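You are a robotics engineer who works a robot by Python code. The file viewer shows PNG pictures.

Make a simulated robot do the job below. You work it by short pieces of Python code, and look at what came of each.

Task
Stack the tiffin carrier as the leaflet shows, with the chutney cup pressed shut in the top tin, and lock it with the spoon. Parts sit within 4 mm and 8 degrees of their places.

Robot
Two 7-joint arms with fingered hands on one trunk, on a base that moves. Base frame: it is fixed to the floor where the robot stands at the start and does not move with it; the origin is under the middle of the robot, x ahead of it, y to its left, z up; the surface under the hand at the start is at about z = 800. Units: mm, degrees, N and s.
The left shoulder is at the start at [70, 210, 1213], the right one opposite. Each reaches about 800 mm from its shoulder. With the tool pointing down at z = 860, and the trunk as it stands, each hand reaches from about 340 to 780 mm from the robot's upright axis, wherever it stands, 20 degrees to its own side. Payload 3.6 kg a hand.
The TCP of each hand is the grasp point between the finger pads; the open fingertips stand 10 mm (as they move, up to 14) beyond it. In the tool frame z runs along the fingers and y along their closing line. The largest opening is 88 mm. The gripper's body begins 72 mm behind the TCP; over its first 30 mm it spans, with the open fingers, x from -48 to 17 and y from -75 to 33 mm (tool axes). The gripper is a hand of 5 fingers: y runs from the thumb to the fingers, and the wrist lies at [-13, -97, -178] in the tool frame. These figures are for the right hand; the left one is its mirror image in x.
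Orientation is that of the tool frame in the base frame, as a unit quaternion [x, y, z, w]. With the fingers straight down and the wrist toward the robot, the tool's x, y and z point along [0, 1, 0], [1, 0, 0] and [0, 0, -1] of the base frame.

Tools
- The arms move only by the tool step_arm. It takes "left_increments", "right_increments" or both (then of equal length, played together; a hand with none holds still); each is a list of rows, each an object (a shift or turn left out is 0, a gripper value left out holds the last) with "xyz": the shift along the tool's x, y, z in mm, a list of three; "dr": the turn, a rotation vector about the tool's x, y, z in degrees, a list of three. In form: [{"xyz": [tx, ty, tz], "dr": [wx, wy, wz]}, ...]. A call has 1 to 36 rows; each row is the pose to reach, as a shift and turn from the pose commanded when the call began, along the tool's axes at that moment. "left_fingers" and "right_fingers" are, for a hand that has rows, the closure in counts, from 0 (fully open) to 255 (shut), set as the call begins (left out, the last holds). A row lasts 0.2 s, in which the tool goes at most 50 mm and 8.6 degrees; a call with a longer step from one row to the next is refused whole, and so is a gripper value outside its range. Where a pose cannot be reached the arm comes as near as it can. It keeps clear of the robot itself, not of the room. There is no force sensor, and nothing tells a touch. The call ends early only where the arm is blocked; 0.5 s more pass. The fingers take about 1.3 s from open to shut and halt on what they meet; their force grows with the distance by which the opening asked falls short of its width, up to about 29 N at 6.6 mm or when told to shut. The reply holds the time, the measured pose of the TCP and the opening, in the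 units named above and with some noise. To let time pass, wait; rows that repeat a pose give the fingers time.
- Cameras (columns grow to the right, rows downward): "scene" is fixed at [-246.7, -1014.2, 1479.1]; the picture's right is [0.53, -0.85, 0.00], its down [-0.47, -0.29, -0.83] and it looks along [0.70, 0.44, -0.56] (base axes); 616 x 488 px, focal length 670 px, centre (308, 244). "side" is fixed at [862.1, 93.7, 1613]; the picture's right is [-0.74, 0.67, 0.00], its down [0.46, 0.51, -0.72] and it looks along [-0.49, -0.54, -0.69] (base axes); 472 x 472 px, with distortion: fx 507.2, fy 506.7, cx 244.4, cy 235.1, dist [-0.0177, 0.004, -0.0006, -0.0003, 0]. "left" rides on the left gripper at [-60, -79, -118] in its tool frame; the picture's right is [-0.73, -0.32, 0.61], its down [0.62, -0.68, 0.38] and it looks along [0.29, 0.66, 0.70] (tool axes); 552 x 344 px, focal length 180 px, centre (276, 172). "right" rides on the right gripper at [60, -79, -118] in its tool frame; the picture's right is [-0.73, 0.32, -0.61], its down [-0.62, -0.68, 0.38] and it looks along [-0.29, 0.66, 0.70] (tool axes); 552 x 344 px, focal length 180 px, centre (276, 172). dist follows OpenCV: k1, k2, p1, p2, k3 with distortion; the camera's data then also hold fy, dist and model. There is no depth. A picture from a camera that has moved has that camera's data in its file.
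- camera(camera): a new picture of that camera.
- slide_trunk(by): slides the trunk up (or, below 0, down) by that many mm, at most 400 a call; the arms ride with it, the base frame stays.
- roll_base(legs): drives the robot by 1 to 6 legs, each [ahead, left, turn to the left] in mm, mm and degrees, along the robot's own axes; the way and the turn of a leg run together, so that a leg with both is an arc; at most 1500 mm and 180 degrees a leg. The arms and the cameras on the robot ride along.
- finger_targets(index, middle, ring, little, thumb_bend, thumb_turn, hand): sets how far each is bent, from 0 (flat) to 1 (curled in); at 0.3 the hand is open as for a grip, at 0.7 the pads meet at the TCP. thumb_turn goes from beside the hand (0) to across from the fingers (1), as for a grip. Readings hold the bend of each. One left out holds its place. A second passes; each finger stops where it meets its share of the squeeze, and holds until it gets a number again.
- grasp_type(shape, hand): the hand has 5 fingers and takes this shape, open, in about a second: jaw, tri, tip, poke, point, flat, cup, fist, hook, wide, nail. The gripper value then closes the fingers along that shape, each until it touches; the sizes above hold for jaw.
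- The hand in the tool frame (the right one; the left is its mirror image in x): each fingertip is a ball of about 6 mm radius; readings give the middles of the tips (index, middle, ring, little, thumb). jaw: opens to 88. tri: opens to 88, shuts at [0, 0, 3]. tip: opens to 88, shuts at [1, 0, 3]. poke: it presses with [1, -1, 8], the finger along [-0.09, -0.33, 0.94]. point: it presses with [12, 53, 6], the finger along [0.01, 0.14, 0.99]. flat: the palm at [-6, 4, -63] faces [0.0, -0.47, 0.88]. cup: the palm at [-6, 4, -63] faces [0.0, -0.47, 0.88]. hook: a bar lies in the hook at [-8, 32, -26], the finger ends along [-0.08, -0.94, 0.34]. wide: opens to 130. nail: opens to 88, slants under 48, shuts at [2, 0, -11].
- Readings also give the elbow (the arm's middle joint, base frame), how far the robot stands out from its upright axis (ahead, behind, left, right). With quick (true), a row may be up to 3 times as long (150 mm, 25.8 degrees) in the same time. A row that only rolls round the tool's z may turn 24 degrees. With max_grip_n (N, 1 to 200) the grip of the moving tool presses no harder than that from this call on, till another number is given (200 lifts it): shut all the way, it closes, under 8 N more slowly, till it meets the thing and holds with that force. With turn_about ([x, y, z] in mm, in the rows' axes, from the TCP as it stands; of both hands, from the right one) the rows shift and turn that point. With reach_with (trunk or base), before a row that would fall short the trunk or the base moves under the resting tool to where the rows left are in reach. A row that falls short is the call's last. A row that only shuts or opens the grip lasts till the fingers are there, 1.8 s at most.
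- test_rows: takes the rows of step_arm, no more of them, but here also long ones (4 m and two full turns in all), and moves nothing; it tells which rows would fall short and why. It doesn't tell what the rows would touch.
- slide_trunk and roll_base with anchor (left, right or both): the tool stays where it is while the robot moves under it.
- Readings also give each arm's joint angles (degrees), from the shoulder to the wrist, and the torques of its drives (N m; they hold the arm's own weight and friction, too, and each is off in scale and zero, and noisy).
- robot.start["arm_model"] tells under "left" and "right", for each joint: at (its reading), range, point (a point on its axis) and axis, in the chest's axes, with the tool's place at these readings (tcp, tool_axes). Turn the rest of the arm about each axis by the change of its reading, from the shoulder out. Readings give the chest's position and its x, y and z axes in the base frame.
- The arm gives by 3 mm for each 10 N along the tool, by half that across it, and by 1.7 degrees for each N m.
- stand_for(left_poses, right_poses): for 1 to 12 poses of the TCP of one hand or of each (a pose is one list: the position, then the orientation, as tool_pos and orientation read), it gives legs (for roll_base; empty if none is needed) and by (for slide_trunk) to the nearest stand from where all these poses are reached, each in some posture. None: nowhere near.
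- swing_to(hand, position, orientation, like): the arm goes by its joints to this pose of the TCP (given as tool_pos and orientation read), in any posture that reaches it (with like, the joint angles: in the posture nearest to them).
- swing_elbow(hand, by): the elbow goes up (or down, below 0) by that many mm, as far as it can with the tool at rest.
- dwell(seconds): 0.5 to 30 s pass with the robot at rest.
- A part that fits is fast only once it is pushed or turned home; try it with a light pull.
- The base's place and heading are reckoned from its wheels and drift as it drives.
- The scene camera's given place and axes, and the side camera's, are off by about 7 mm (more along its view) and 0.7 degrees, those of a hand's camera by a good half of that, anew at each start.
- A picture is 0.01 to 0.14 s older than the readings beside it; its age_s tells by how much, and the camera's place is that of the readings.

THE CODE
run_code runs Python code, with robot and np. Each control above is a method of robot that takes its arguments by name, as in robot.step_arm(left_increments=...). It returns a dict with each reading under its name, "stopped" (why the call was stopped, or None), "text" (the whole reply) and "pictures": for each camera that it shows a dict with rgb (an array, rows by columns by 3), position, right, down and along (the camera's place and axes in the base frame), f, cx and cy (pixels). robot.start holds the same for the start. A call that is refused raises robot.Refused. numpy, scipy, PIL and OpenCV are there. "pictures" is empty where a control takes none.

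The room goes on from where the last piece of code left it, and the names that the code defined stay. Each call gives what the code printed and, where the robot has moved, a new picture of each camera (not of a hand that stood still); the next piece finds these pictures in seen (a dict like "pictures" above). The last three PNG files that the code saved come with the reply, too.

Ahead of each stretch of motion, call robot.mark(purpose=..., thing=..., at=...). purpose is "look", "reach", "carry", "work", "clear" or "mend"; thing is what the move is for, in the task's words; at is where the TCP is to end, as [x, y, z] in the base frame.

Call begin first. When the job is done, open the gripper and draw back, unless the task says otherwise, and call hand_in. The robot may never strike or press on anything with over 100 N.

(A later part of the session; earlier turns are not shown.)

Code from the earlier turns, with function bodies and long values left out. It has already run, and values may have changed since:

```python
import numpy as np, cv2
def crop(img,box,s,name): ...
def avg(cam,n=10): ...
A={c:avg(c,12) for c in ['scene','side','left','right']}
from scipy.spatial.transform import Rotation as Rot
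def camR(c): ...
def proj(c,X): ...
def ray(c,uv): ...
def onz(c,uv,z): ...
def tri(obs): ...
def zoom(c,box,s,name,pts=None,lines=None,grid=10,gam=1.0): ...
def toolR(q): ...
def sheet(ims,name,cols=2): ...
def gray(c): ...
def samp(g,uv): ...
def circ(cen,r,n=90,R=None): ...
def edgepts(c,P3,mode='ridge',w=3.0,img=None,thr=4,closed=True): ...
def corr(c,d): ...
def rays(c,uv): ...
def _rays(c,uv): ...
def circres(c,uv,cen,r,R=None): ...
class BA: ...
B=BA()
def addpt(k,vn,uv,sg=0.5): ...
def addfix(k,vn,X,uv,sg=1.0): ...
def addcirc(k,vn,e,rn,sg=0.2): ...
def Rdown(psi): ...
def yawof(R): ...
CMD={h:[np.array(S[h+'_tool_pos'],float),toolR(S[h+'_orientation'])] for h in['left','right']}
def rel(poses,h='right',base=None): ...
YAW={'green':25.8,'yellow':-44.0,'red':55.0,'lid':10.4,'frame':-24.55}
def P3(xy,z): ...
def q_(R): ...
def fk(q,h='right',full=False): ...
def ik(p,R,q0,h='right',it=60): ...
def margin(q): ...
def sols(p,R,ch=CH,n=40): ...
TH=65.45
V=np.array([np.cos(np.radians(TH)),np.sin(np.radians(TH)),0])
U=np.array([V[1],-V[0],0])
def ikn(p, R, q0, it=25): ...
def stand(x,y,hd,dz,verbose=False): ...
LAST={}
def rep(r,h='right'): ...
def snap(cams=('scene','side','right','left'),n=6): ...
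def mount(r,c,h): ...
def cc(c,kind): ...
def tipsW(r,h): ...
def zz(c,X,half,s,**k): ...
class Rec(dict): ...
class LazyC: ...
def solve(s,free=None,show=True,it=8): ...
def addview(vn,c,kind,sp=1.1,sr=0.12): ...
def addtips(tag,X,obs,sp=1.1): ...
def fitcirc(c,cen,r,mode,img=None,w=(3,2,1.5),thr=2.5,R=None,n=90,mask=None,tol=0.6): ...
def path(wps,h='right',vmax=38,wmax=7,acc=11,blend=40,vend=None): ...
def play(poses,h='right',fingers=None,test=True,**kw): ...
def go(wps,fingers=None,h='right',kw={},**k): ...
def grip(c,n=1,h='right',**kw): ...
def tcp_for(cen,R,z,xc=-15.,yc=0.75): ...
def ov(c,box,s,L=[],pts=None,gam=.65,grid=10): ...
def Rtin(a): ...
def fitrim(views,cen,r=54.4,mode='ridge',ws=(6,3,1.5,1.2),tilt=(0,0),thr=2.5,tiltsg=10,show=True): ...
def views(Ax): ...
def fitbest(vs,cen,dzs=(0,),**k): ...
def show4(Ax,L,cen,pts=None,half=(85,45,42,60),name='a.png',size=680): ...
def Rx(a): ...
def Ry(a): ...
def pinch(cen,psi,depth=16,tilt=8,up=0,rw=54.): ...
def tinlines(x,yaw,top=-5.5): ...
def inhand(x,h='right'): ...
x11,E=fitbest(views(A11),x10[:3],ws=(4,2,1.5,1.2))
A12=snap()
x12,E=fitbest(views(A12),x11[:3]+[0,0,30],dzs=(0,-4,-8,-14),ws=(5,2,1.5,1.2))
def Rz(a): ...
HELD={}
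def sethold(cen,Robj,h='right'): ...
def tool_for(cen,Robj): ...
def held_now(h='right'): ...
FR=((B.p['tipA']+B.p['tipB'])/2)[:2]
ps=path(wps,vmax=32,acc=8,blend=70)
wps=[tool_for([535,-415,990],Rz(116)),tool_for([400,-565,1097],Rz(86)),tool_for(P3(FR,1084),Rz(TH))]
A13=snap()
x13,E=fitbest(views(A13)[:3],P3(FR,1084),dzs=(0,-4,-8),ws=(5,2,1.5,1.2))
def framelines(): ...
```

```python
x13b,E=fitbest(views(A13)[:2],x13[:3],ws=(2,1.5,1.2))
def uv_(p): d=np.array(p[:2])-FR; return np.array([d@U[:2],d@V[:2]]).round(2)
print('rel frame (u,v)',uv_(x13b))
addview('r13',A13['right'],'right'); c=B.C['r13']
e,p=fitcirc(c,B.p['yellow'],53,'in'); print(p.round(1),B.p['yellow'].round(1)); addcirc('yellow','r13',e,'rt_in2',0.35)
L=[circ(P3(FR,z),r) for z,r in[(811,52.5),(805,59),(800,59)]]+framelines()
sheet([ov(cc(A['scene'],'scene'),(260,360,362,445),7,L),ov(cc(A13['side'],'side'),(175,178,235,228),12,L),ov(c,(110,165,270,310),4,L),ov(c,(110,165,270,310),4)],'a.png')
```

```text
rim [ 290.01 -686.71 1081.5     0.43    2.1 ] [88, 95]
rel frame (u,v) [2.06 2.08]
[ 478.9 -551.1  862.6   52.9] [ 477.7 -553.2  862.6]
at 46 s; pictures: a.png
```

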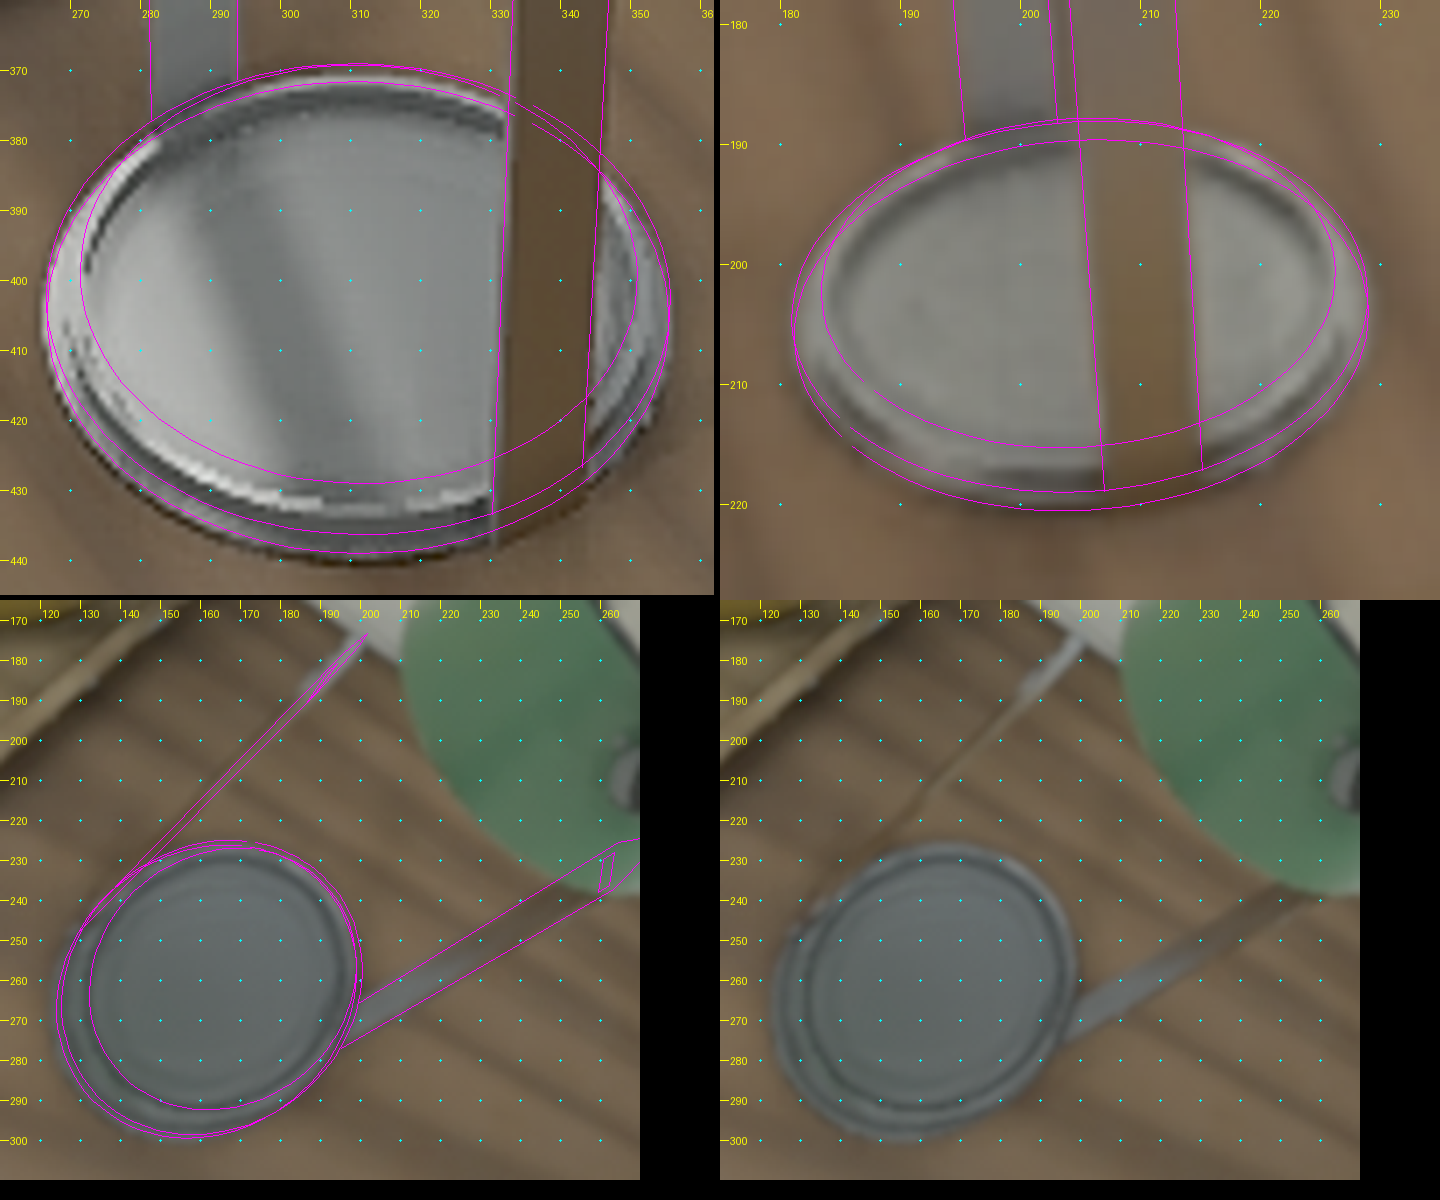

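```python
sethold(x13b[:3],Rtin(x13b[3:])@Rz(TH+1.6))
r=go([tool_for(P3(FR,1072),Rz(TH))+(8,),tool_for(P3(FR,1022),Rz(TH))+(9,)],acc=4,blend=4)
A14=snap(); x14,E=fitbest(views(A14)[:2],P3(FR,1022),dzs=(0,4),ws=(4,2,1.5,1.2)); inhand(x14); print(uv_(x14))
def tinlines(x,yaw,top=-6.5,sy0=12.5):
    R=Rtin(x[3:])@Rz(yaw); L=[circ(x[:3],54.4,90,R)]
    for sx in(1,-1):
        for sy in(1,-1): L.append(x[:3]+np.array([[sx*53.5,sy*sy0,top],[sx*64.3,sy*sy0,top],[sx*64.3,sy*sy0,top-7]])@R.T)
    return L
show4(A14,tinlines(x14,TH)+framelines(),x14[:3]-[0,0,20],half=(75,62,38,60))
```

```text
t 48.2 stop None pos [237.1, -661.3, 1009.7] yaw -29.88 z [ 0.295 -0.214 -0.931] gap 0.0 q [63.3, 129.8, -115.3, 125.4, -37.9, -27.5, 130.5]
  rows 10 cmd [ 237.8 -660.8 1009.4] err [-0.7 -0.5  0.3] bend [0.7, 0.7, 1.0, 1.0, 0.7, 1.0] tips [[8.9, 4.2, 2.8], [-7.6, 3.9, 4.1], [-21.1, -3.9, -55.7], [-30.4, -4.8, -58.3], [0.1, -4.1, 0.7]] tq [-2.13, 4.76, 4.39, 0.23, -0.23, -0.75, -0.02]
rim [ 287.01 -687.39 1022.33   -0.37    0.35] [91, 96]
tin centre in tool [ 1.6 56.8  8.5] tilt about tool x,y [ 0.1 -0.5  0. ]
[-0.39  0.22]
at 48 s; pictures: scene, right, side, a.png
```

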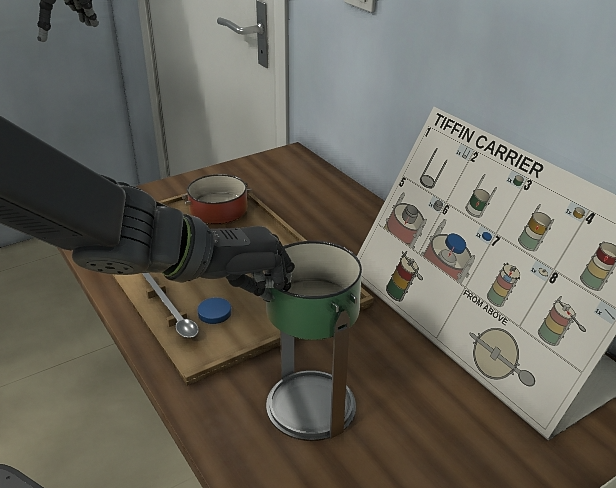

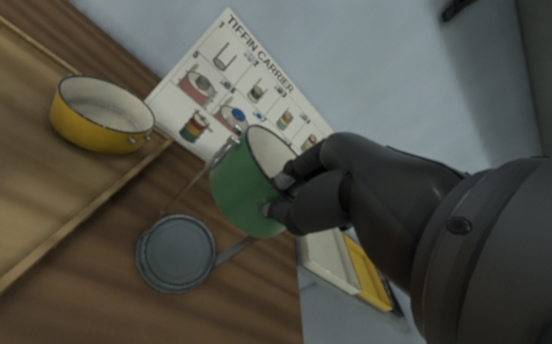

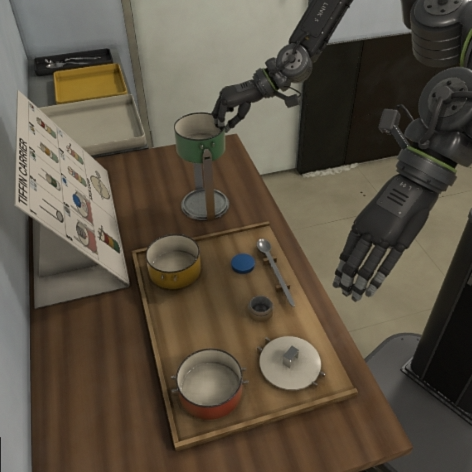

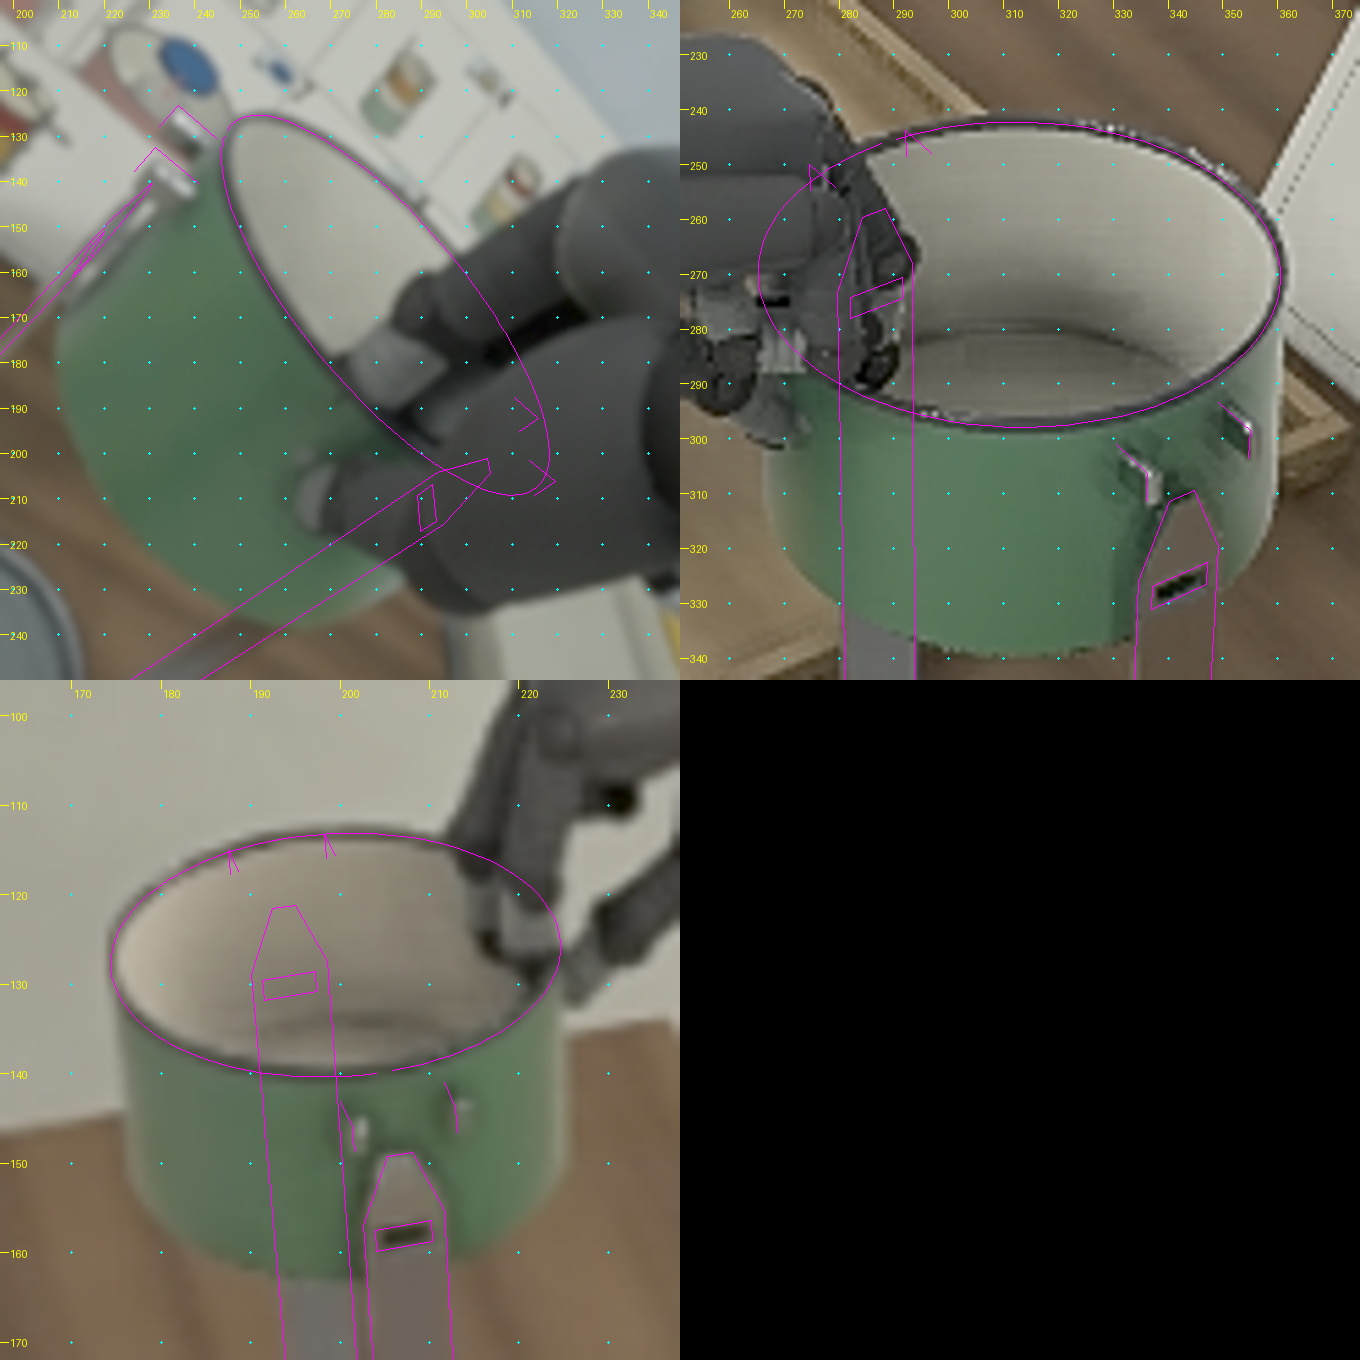

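```python
sethold(x14[:3]-0.3*U,Rtin(x14[3:]*0.5)@Rz(TH+0.7))
r=go([tool_for(P3(FR,985),Rz(TH))+(9,),tool_for(P3(FR,877),Rz(TH))+(16,)],acc=4,blend=4)
A15=snap(); x15,E=fitbest(views(A15)[:2],P3(FR,877),dzs=(0,4),ws=(4,2,1.5,1.2)); inhand(x15); print(uv_(x15))
show4(A15,tinlines(x15,TH)+framelines(),x15[:3]-[0,0,20],half=(90,62,42,60))
```

```text
t 51.5 stop None pos [237.8, -660.4, 864.7] yaw -30.38 z [ 0.297 -0.22  -0.929] gap 0.0 q [70.9, 99.5, -147.8, 104.4, -53.1, -52.9, 157.7]
  rows 15 cmd [ 238.7 -660.6  864. ] err [-0.9  0.2  0.7] bend [0.7, 0.7, 1.0, 1.0, 0.7, 1.0] tips [[8.9, 4.2, 2.8], [-7.1, 4.2, 3.3], [-21.1, -3.9, -55.7], [-30.4, -4.8, -58.3], [0.1, -4.1, 0.7]] tq [-0.14, 3.89, 2.49, 0.05, -0.14, -1.0, 0.0]
rim [ 285.64 -688.74  876.72   -1.03    0.19] [65, 78]
tin centre in tool [-0.1 55.6  8.3] tilt about tool x,y [-0.4 -1.   0. ]
[-1.07 -1.58]
at 52 s; pictures: scene, right, side, a.png
```

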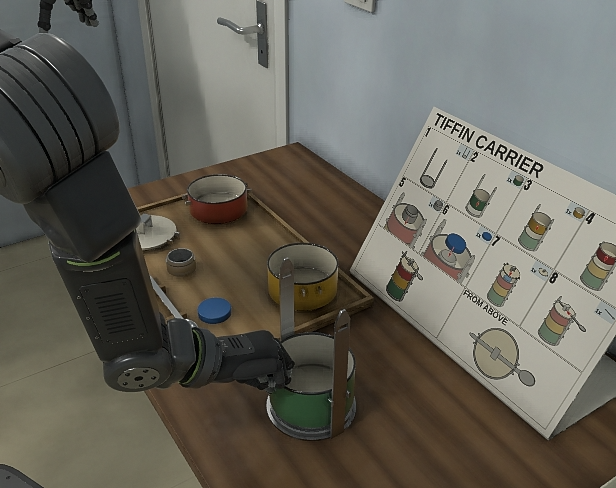

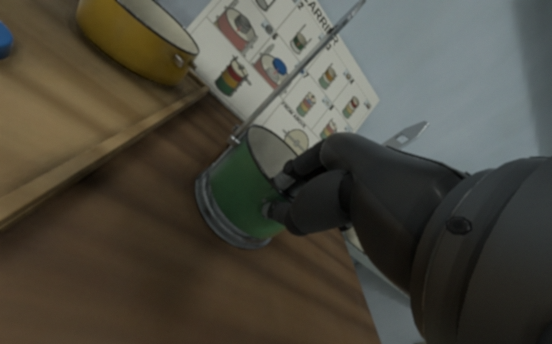

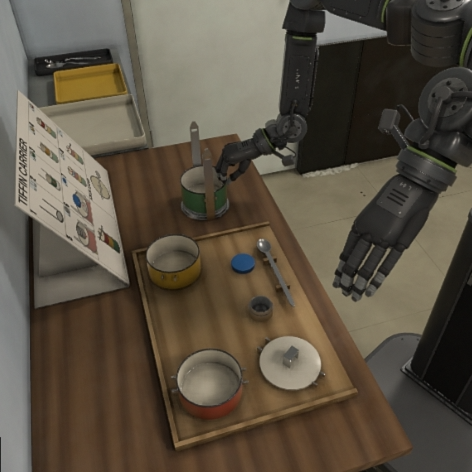

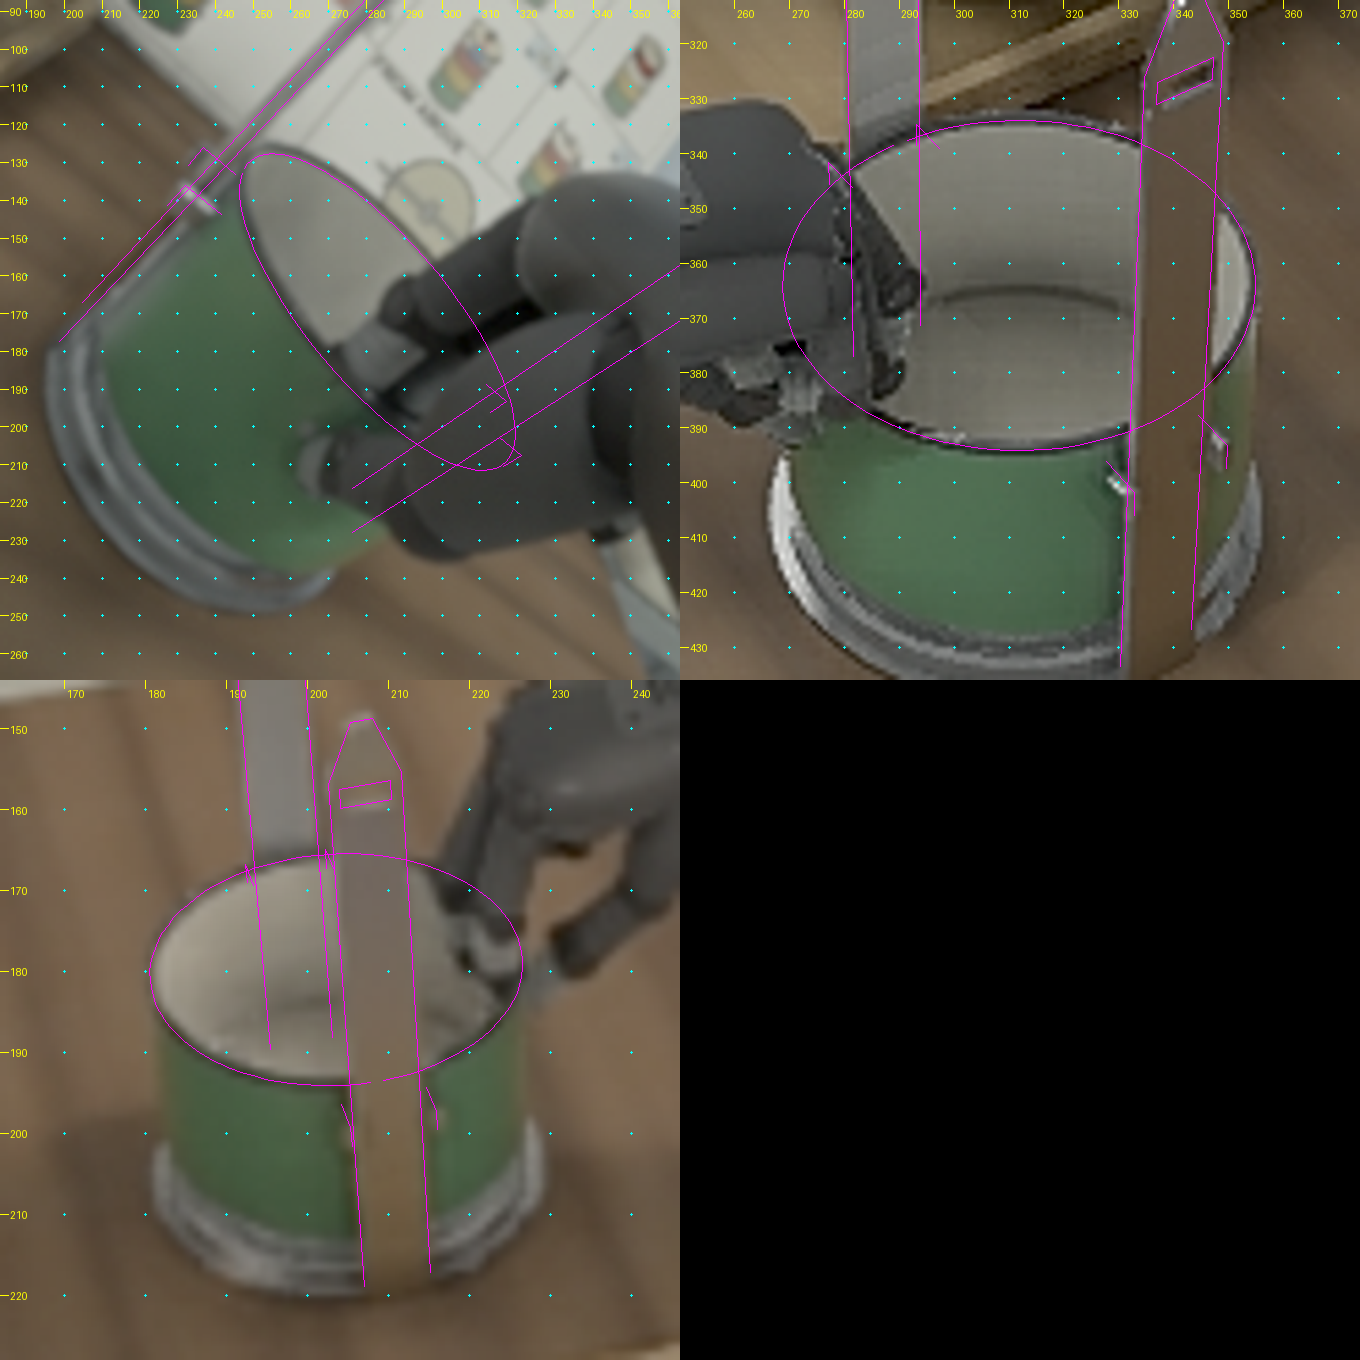

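```python
r=go([(CMD['right'][0]+0.5*U+0.6*V+[0,0,-11],CMD['right'][1])],vmax=4,acc=3)
A16=snap(); x16,E=fitbest(views(A16)[:2],P3(FR,866),dzs=(0,4),ws=(4,2,1.5,1.2)); inhand(x16); print(uv_(x16))
show4(A16,tinlines(x16,TH)+framelines(),x16[:3]-[0,0,25],half=(90,62,42,60))
```

```text
t 52.9 stop None pos [240.3, -659.6, 853.1] yaw -30.38 z [ 0.297 -0.22  -0.929] gap 0.0 q [66.5, 94.0, -147.8, 101.9, -51.7, -57.1, 161.8]
  rows 5 cmd [ 239.4 -660.3  853. ] err [0.9 0.7 0.1] bend [0.7, 0.7, 1.0, 1.0, 0.7, 1.0] tips [[8.9, 4.2, 2.8], [-7.1, 4.2, 3.3], [-21.1, -3.9, -55.7], [-30.4, -4.8, -58.3], [0.1, -4.1, 0.7]] tq [0.46, 4.81, 1.8, -0.05, -0.1, -0.93, 0.02]
rim [ 286.5  -688.23  865.34   -0.94    0.12] [67, 75]
tin centre in tool [ 0.1 55.5  8.7] tilt about tool x,y [-0.4 -0.9  0. ]
[-0.51 -0.75]
at 53 s; pictures: scene, right, side, a.png
```

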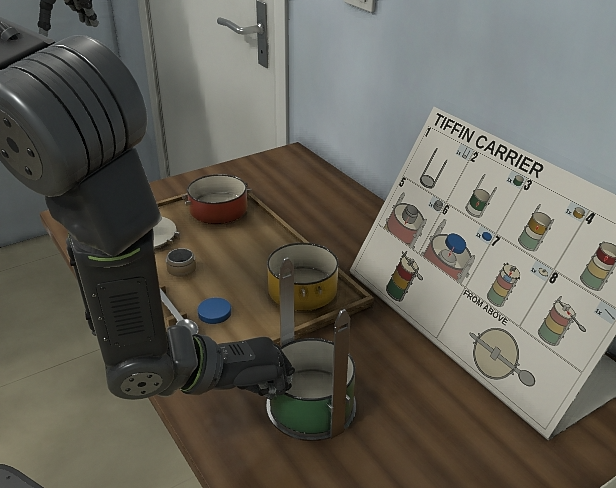

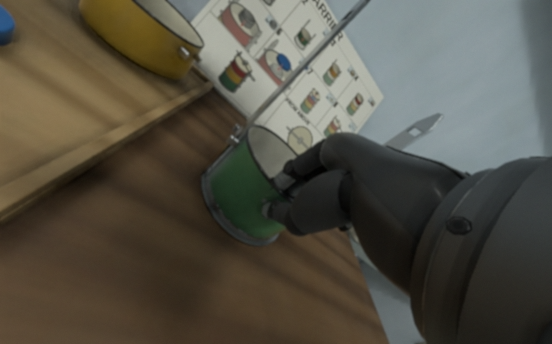

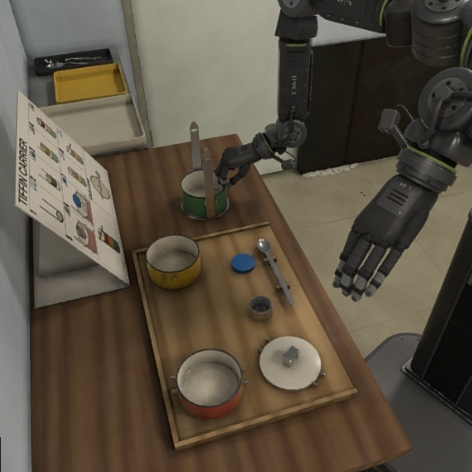

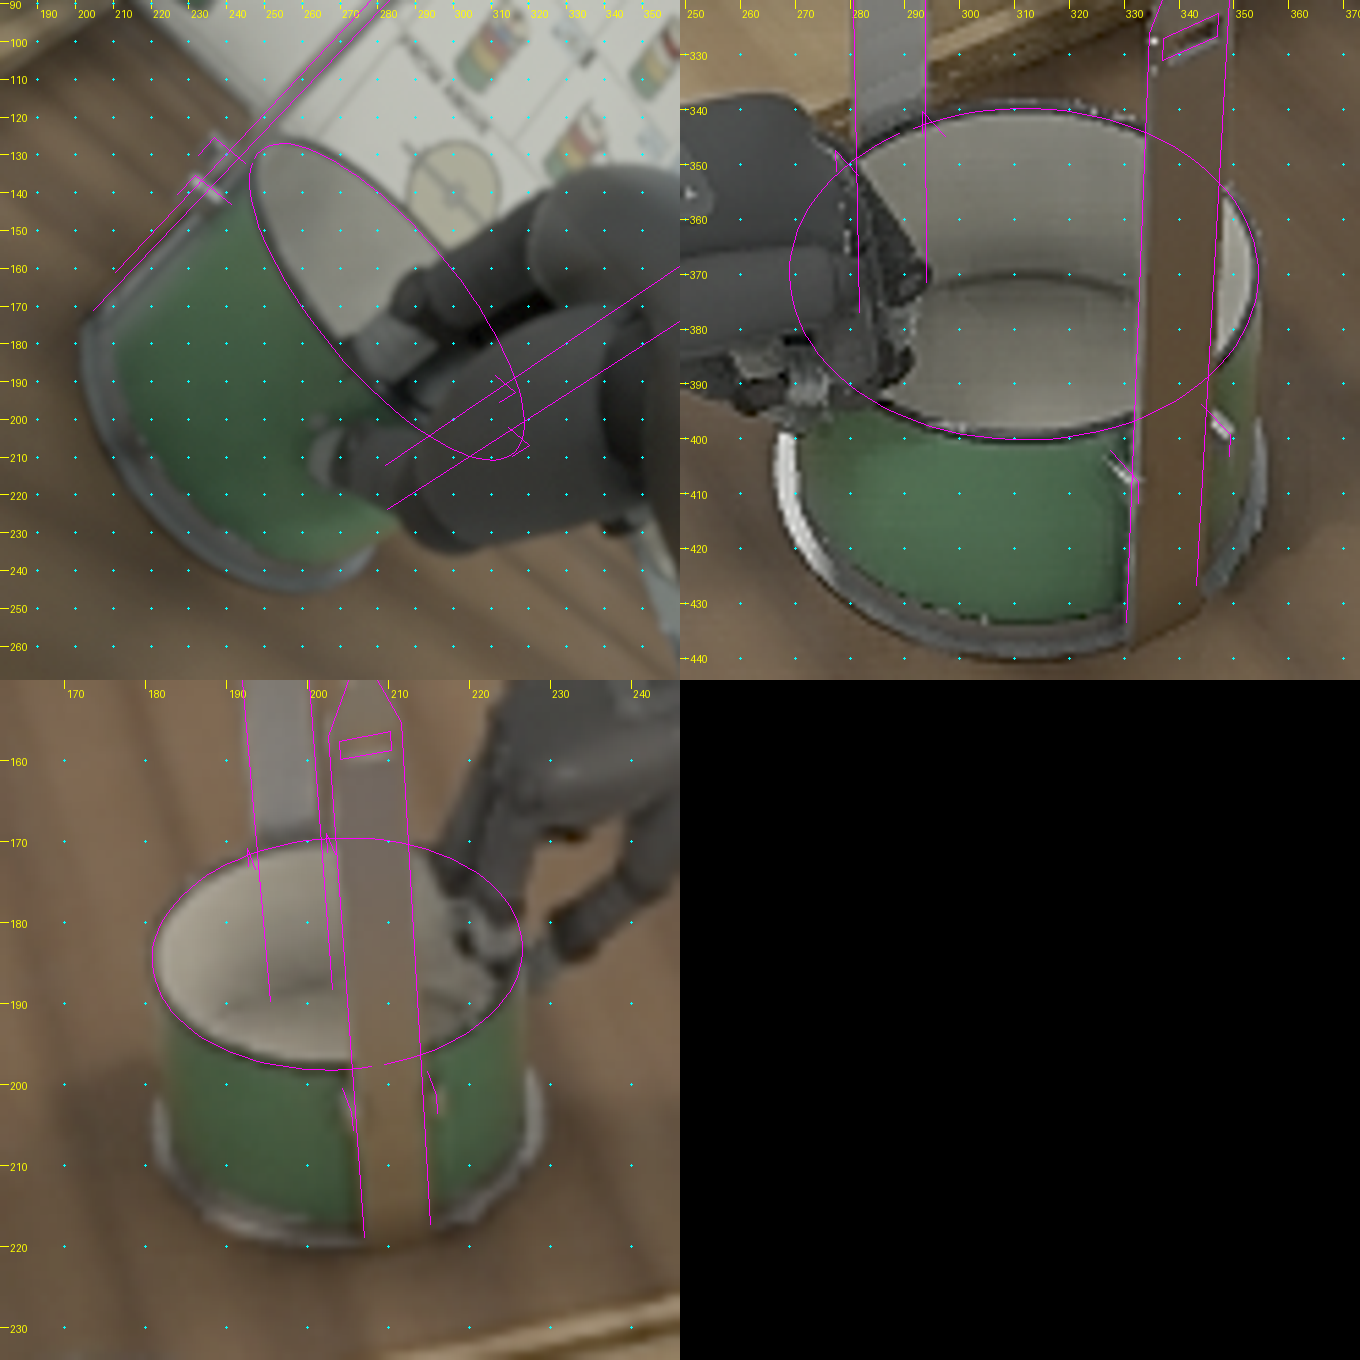

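```python
def W(u,v,z): return P3(FR+u*U[:2]+v*V[:2],z)
PSY=-43.5
py,Ry_=pinch(B.p['yellow'],PSY,tilt=20)
p0,R0=CMD['right']
wps=[(p0+[0,0,45]-4*U,R0),(W(-66,70,915),Rdown(-33)@Rx(-20)),(W(-35,150,915),Rdown(-39)@Rx(-20)),(py+[0,0,48]-5*Rdown(PSY)[:,1],Ry_),(py+[0,0,26],Ry_)]
ps=path(wps,vmax=30,acc=9,blend=35)
print(len(ps),[np.r_[uv_(p),p[2]].round().tolist() for p,R in ps])
hold0=dict(HELD)
print(robot.test_rows(right_increments=rel(ps+[(py,Ry_),(py+[0,0,130],Ry_),tool_for([400,-590,1080],Rz(58)),tool_for(P3(FR,1075),Rz(TH)),tool_for(P3(FR,915),Rz(TH))]))['text'])
```

```text
15 [[-55.0, 5.0, 857.0], [-56.0, 5.0, 869.0], [-58.0, 7.0, 890.0], [-62.0, 29.0, 904.0], [-64.0, 57.0, 911.0], [-59.0, 85.0, 915.0], [-50.0, 112.0, 915.0], [-38.0, 138.0, 914.0], [-20.0, 160.0, 912.0], [2.0, 178.0, 908.0], [25.0, 195.0, 904.0], [47.0, 211.0, 900.0], [61.0, 220.0, 891.0], [64.0, 220.0, 879.0], [65.0, 219.0, 875.0]]
every row is in reach
right fingertips at the last pose, as now bent (base frame): [[247.0, -656.0, 900.0], [239.0, -669.0, 901.0], [208.0, -665.0, 952.0], [201.0, -672.0, 956.0], [236.0, -659.0, 900.0]]
at 53 s; pictures: scene, side
```

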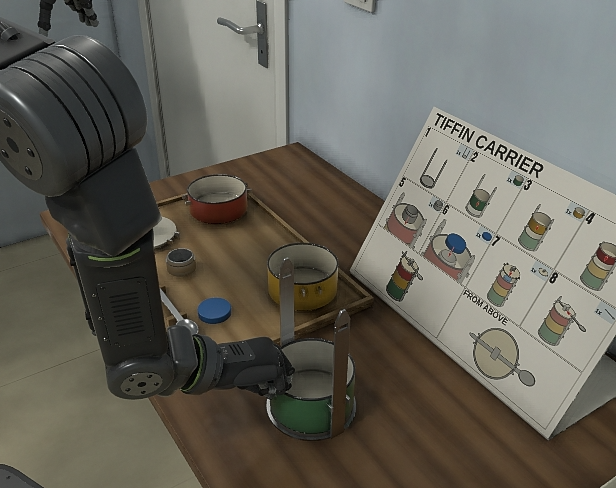

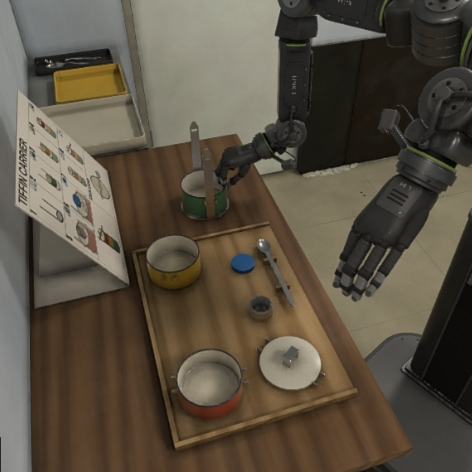

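```python
robot.mark(purpose='clear',thing='green tin',at=(p0+[0,0,45]).round(1).tolist())
r=go([(p0+[0,0,-0.8],R0)],fingers=178,vmax=1,acc=1) if False else play([(p0+[0,0,-0.8],R0)]*3,fingers=178,test=False)
robot.mark(purpose='reach',thing='yellow tin',at=py.round(1).tolist())
wps[-1]=(py+[0,0,24],Ry_); wps.append((py,Ry_,9))
r=go(wps,vmax=30,acc=9,blend=35)
A17=snap(); xg,E=fitbest(views(A17)[:2],P3(FR,865),ws=(4,2,1.5,1.2)); print(uv_(xg))
x17,E=fitbest(views(A17),B.p['yellow'],ws=(3,1.5,1.2)); inhand(x17)
show4(A17,tinlines(x17,PSY+90),x17[:3],tipsW(LAST,'right'))
```

```text
t 54.9 stop None pos [239.5, -661.0, 851.5] yaw -30.4 z [ 0.298 -0.219 -0.929] gap 25.9 q [66.1, 93.5, -147.8, 101.6, -51.5, -57.5, 162.2]
  rows 3 cmd [ 239.4 -660.3  852.2] err [ 0.1 -0.7 -0.7] bend [0.57, 0.58, 0.95, 0.96, 0.58, 1.0] tips [[8.0, 19.1, 4.0], [-7.2, 19.3, 3.1], [-22.0, -5.3, -47.8], [-31.3, -7.0, -51.5], [0.8, -22.0, 3.3]] tq [0.55, 5.1, 1.37, 0.07, -0.11, -0.66, -0.02]
t 58.5 stop None pos [436.5, -513.7, 849.3] yaw -43.56 z [ 0.246 -0.238 -0.94 ] gap 25.9 q [59.6, 64.9, -116.7, 104.0, -4.2, -74.2, 135.1]
  rows 16 cmd [ 437.8 -515.4  849.4] err [-1.3  1.7 -0.1] bend [0.57, 0.58, 0.95, 0.96, 0.58, 1.0] tips [[8.0, 19.1, 4.0], [-7.2, 19.3, 3.1], [-20.8, -6.1, -46.0], [-31.3, -7.0, -51.5], [0.1, -19.5, 3.2]] tq [6.43, 3.94, 3.61, 1.09, -0.41, -0.45, -0.01]
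rim [ 286.63 -688.82  864.65   -0.45    0.11] [89, 92]
[-0.14 -1.23]
rim [ 477.52 -553.22  863.17    0.29    0.19] [85, 97, 68, 0]
tin centre in tool [-0.1 56.3  5.9] tilt about tool x,y [0.3 0.1 0. ]
at 59 s; pictures: scene, right, side, a.png
```

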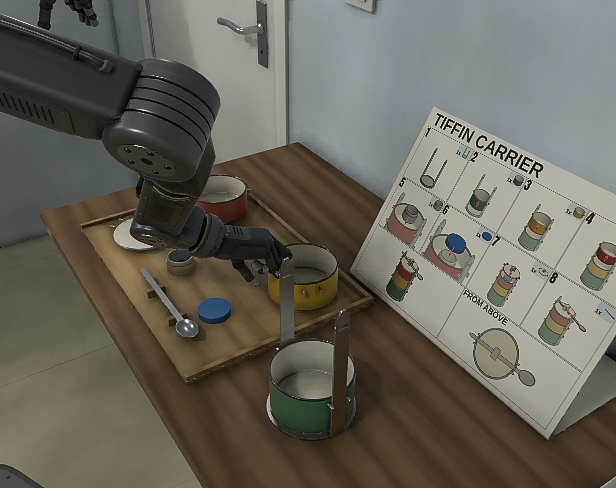

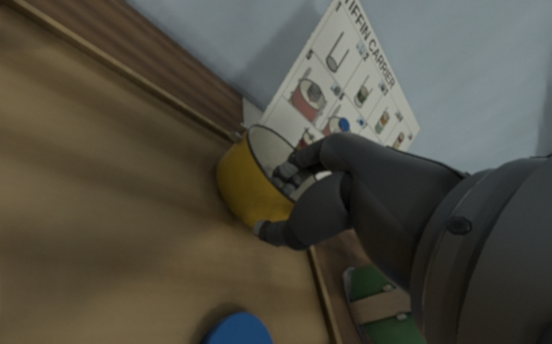

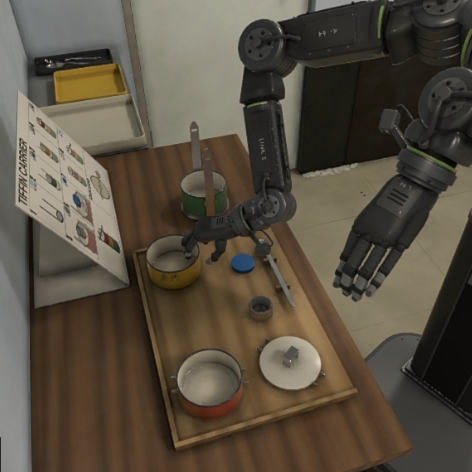

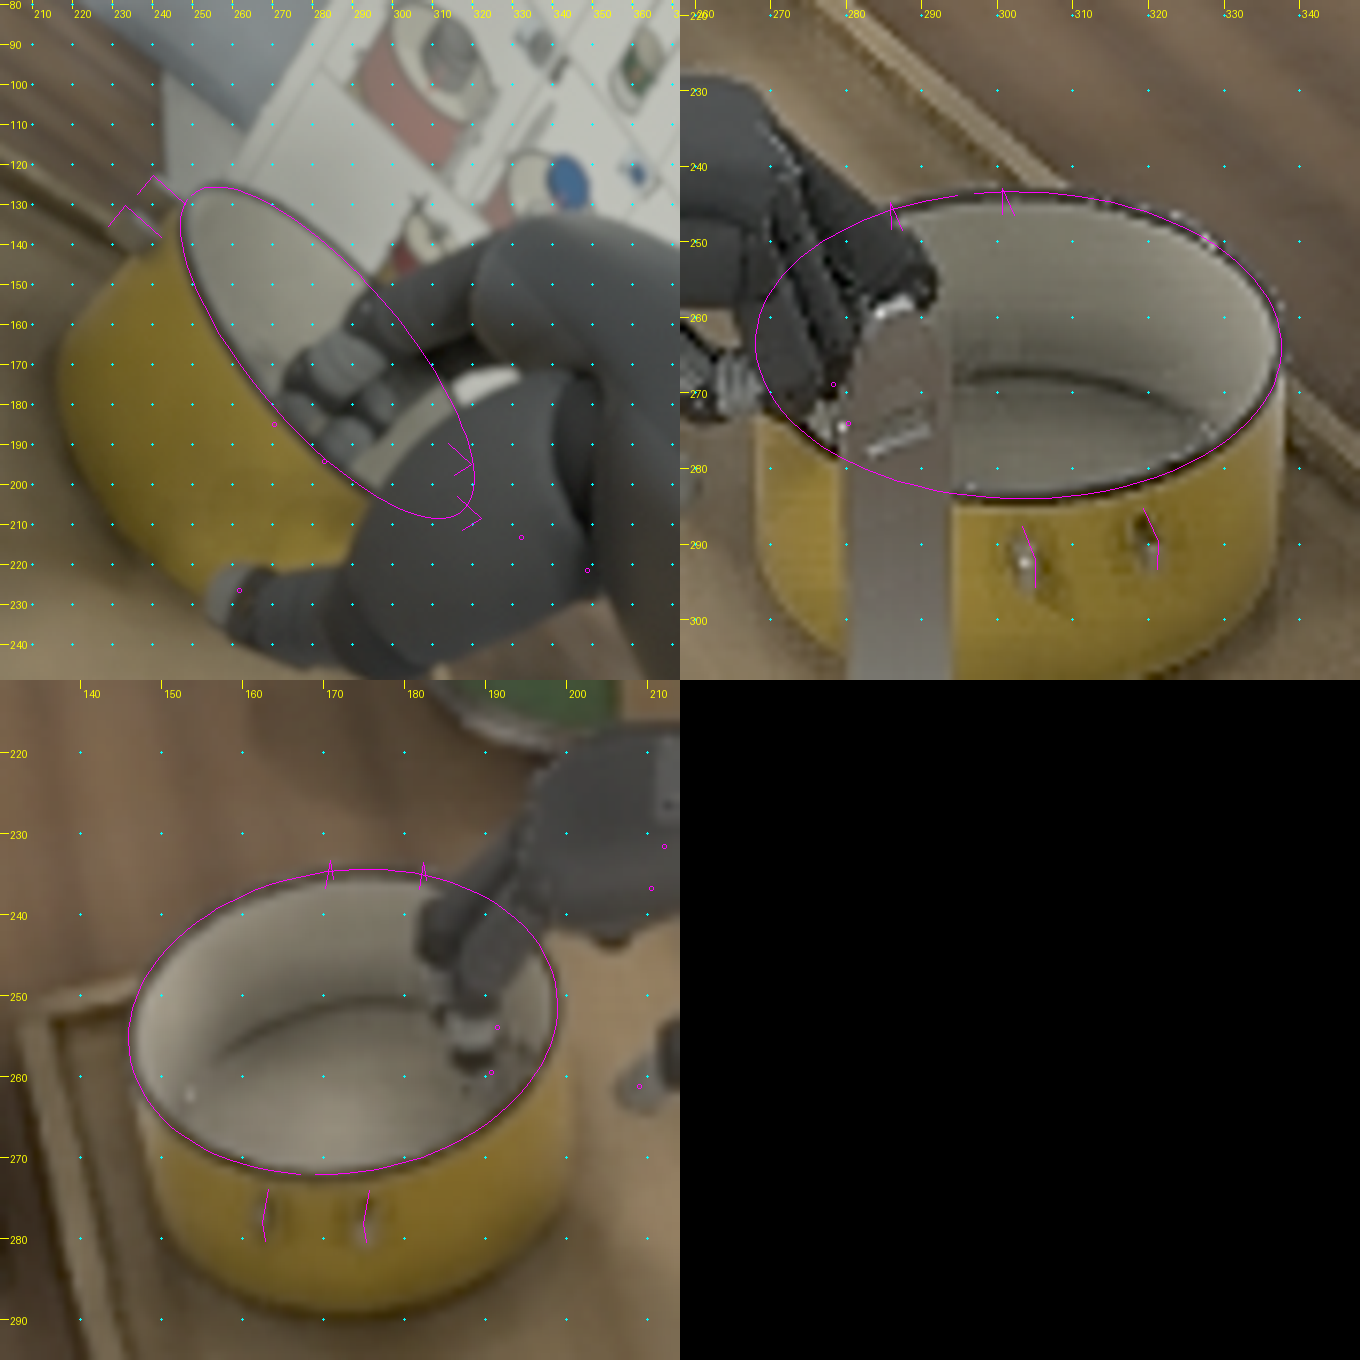

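```python
r=grip(255,1)
A18=snap(); x18,E=fitbest(views(A18)[:3],x17[:3],ws=(4,2,1.5,1.2)); inhand(x18)
```

```text
t 60.6 stop None pos [436.5, -513.7, 849.1] yaw -43.56 z [ 0.246 -0.238 -0.94 ] gap 0.2 q [59.6, 65.0, -116.7, 104.0, -4.1, -74.0, 135.0]
  rows 1 cmd [ 437.8 -515.4  849.4] err [-1.3  1.7 -0.3] bend [0.71, 0.7, 0.99, 1.0, 0.7, 1.0] tips [[6.9, 1.6, 2.4], [-7.1, 4.6, 2.8], [-21.1, -6.1, -51.0], [-29.5, -6.4, -55.6], [-2.3, -5.2, 1.5]] tq [7.2, 4.74, 3.61, 1.3, -0.48, -0.6, -0.03]
rim [ 481.2  -543.67  865.5    -2.85   -0.83] [89, 91, 40]
tin centre in tool [ 9.4 53.4  2.3] tilt about tool x,y [-2.6 -1.5  0. ]
at 61 s; pictures: scene, right, side
```

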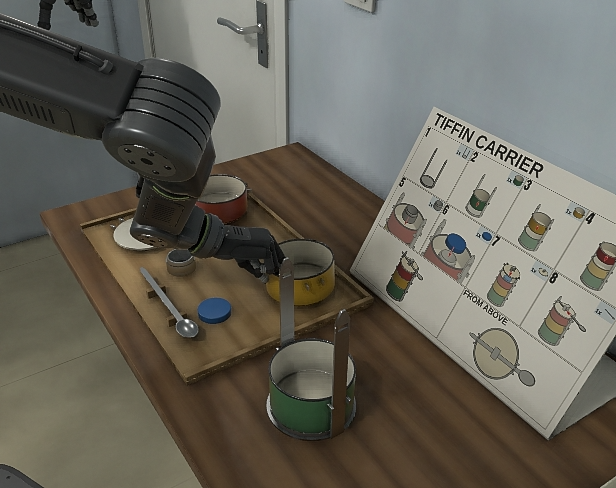

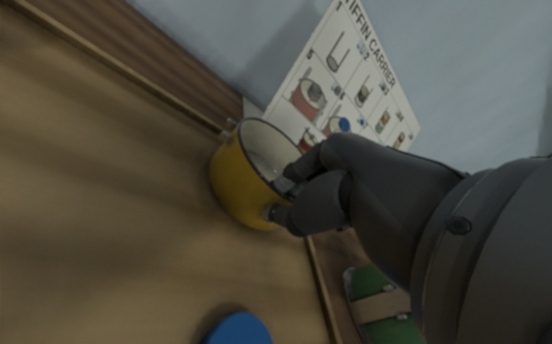

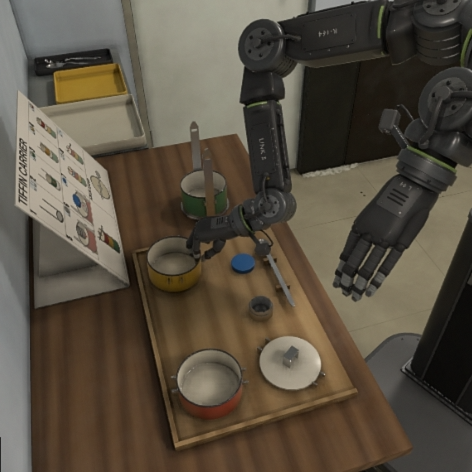

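```python
show4(A18,tinlines(x18,56),x18[:3],tipsW(LAST,'right'))
```

```text
at 61 s; pictures: a.png
```

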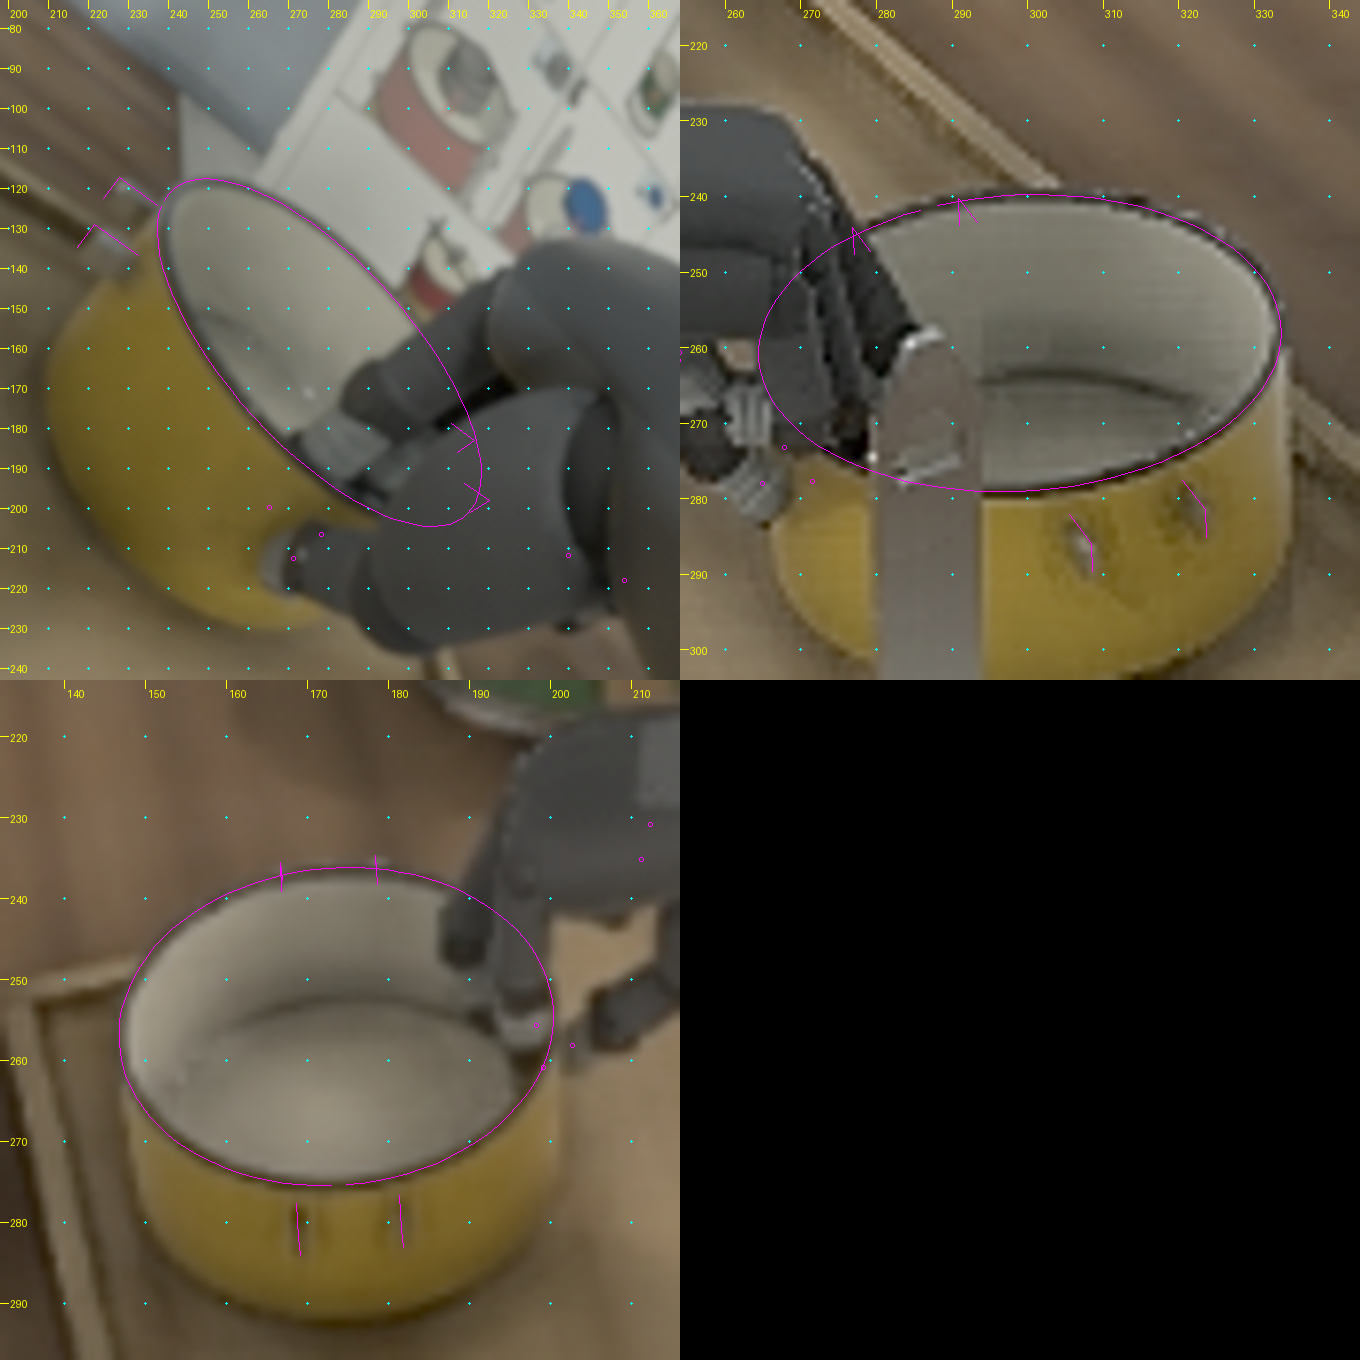

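```python
sethold(x18[:3]-[0,0,3],Rz(56))
robot.mark(purpose='carry',thing='yellow tin',at=tool_for(P3(FR,915),Rz(TH))[0].round(1).tolist())
wps=[tool_for([476,-545,1010],Rz(57)),tool_for([395,-595,1090],Rz(61)),tool_for(P3(FR,1076),Rz(TH))]
ps=path(wps,vmax=30,acc=8,blend=55)
print([(int((p+R@HELD['c'])[2]),round(np.linalg.norm((p+R@HELD['c'])[:2]-B.p['tipA'][:2]))) for p,R in ps])
r=play(ps)
A19=snap(); x19,E=fitbest(views(A19)[:2],P3(FR,1076),dzs=(0,-4,4,-8),ws=(6,2,1.5,1.2)); inhand(x19); print(uv_(x19))
show4(A19,tinlines(x19,TH)+framelines(),x19[:3]-[0,0,30],half=(90,65,42,60))
```

```text
[(866, 192), (877, 192), (896, 191), (922, 190), (951, 189), (979, 186), (1006, 177), (1030, 161), (1049, 140), (1067, 117), (1079, 92), (1084, 66), (1084, 41), (1081, 25), (1079, 32), (1077, 46), (1076, 55), (1076, 58)]
t 64.7 stop None pos [239.8, -666.8, 1061.9] yaw -34.06 z [ 0.279 -0.189 -0.942] gap 0.2 q [73.2, 139.2, -107.1, 129.3, 7.2, -21.2, 87.5]
  rows 18 cmd [ 239.8 -667.  1062.9] err [ 0.   0.2 -1. ] bend [0.7, 0.7, 1.0, 1.0, 0.7, 1.0] tips [[7.4, 2.6, 2.2], [-7.1, 4.6, 2.8], [-21.2, -4.1, -54.4], [-30.8, -4.1, -58.6], [0.1, -6.7, 2.2]] tq [-3.69, 3.5, 5.64, 0.32, -0.23, 0.09, 0.0]
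rim [ 287.48 -690.14 1078.5    -2.51   -1.97] [89, 93]
tin centre in tool [ 7.5 54.7  3.3] tilt about tool x,y [-3. -1.  0.]
[ 1.18 -2.09]
at 65 s; pictures: scene, right, side, a.png
```

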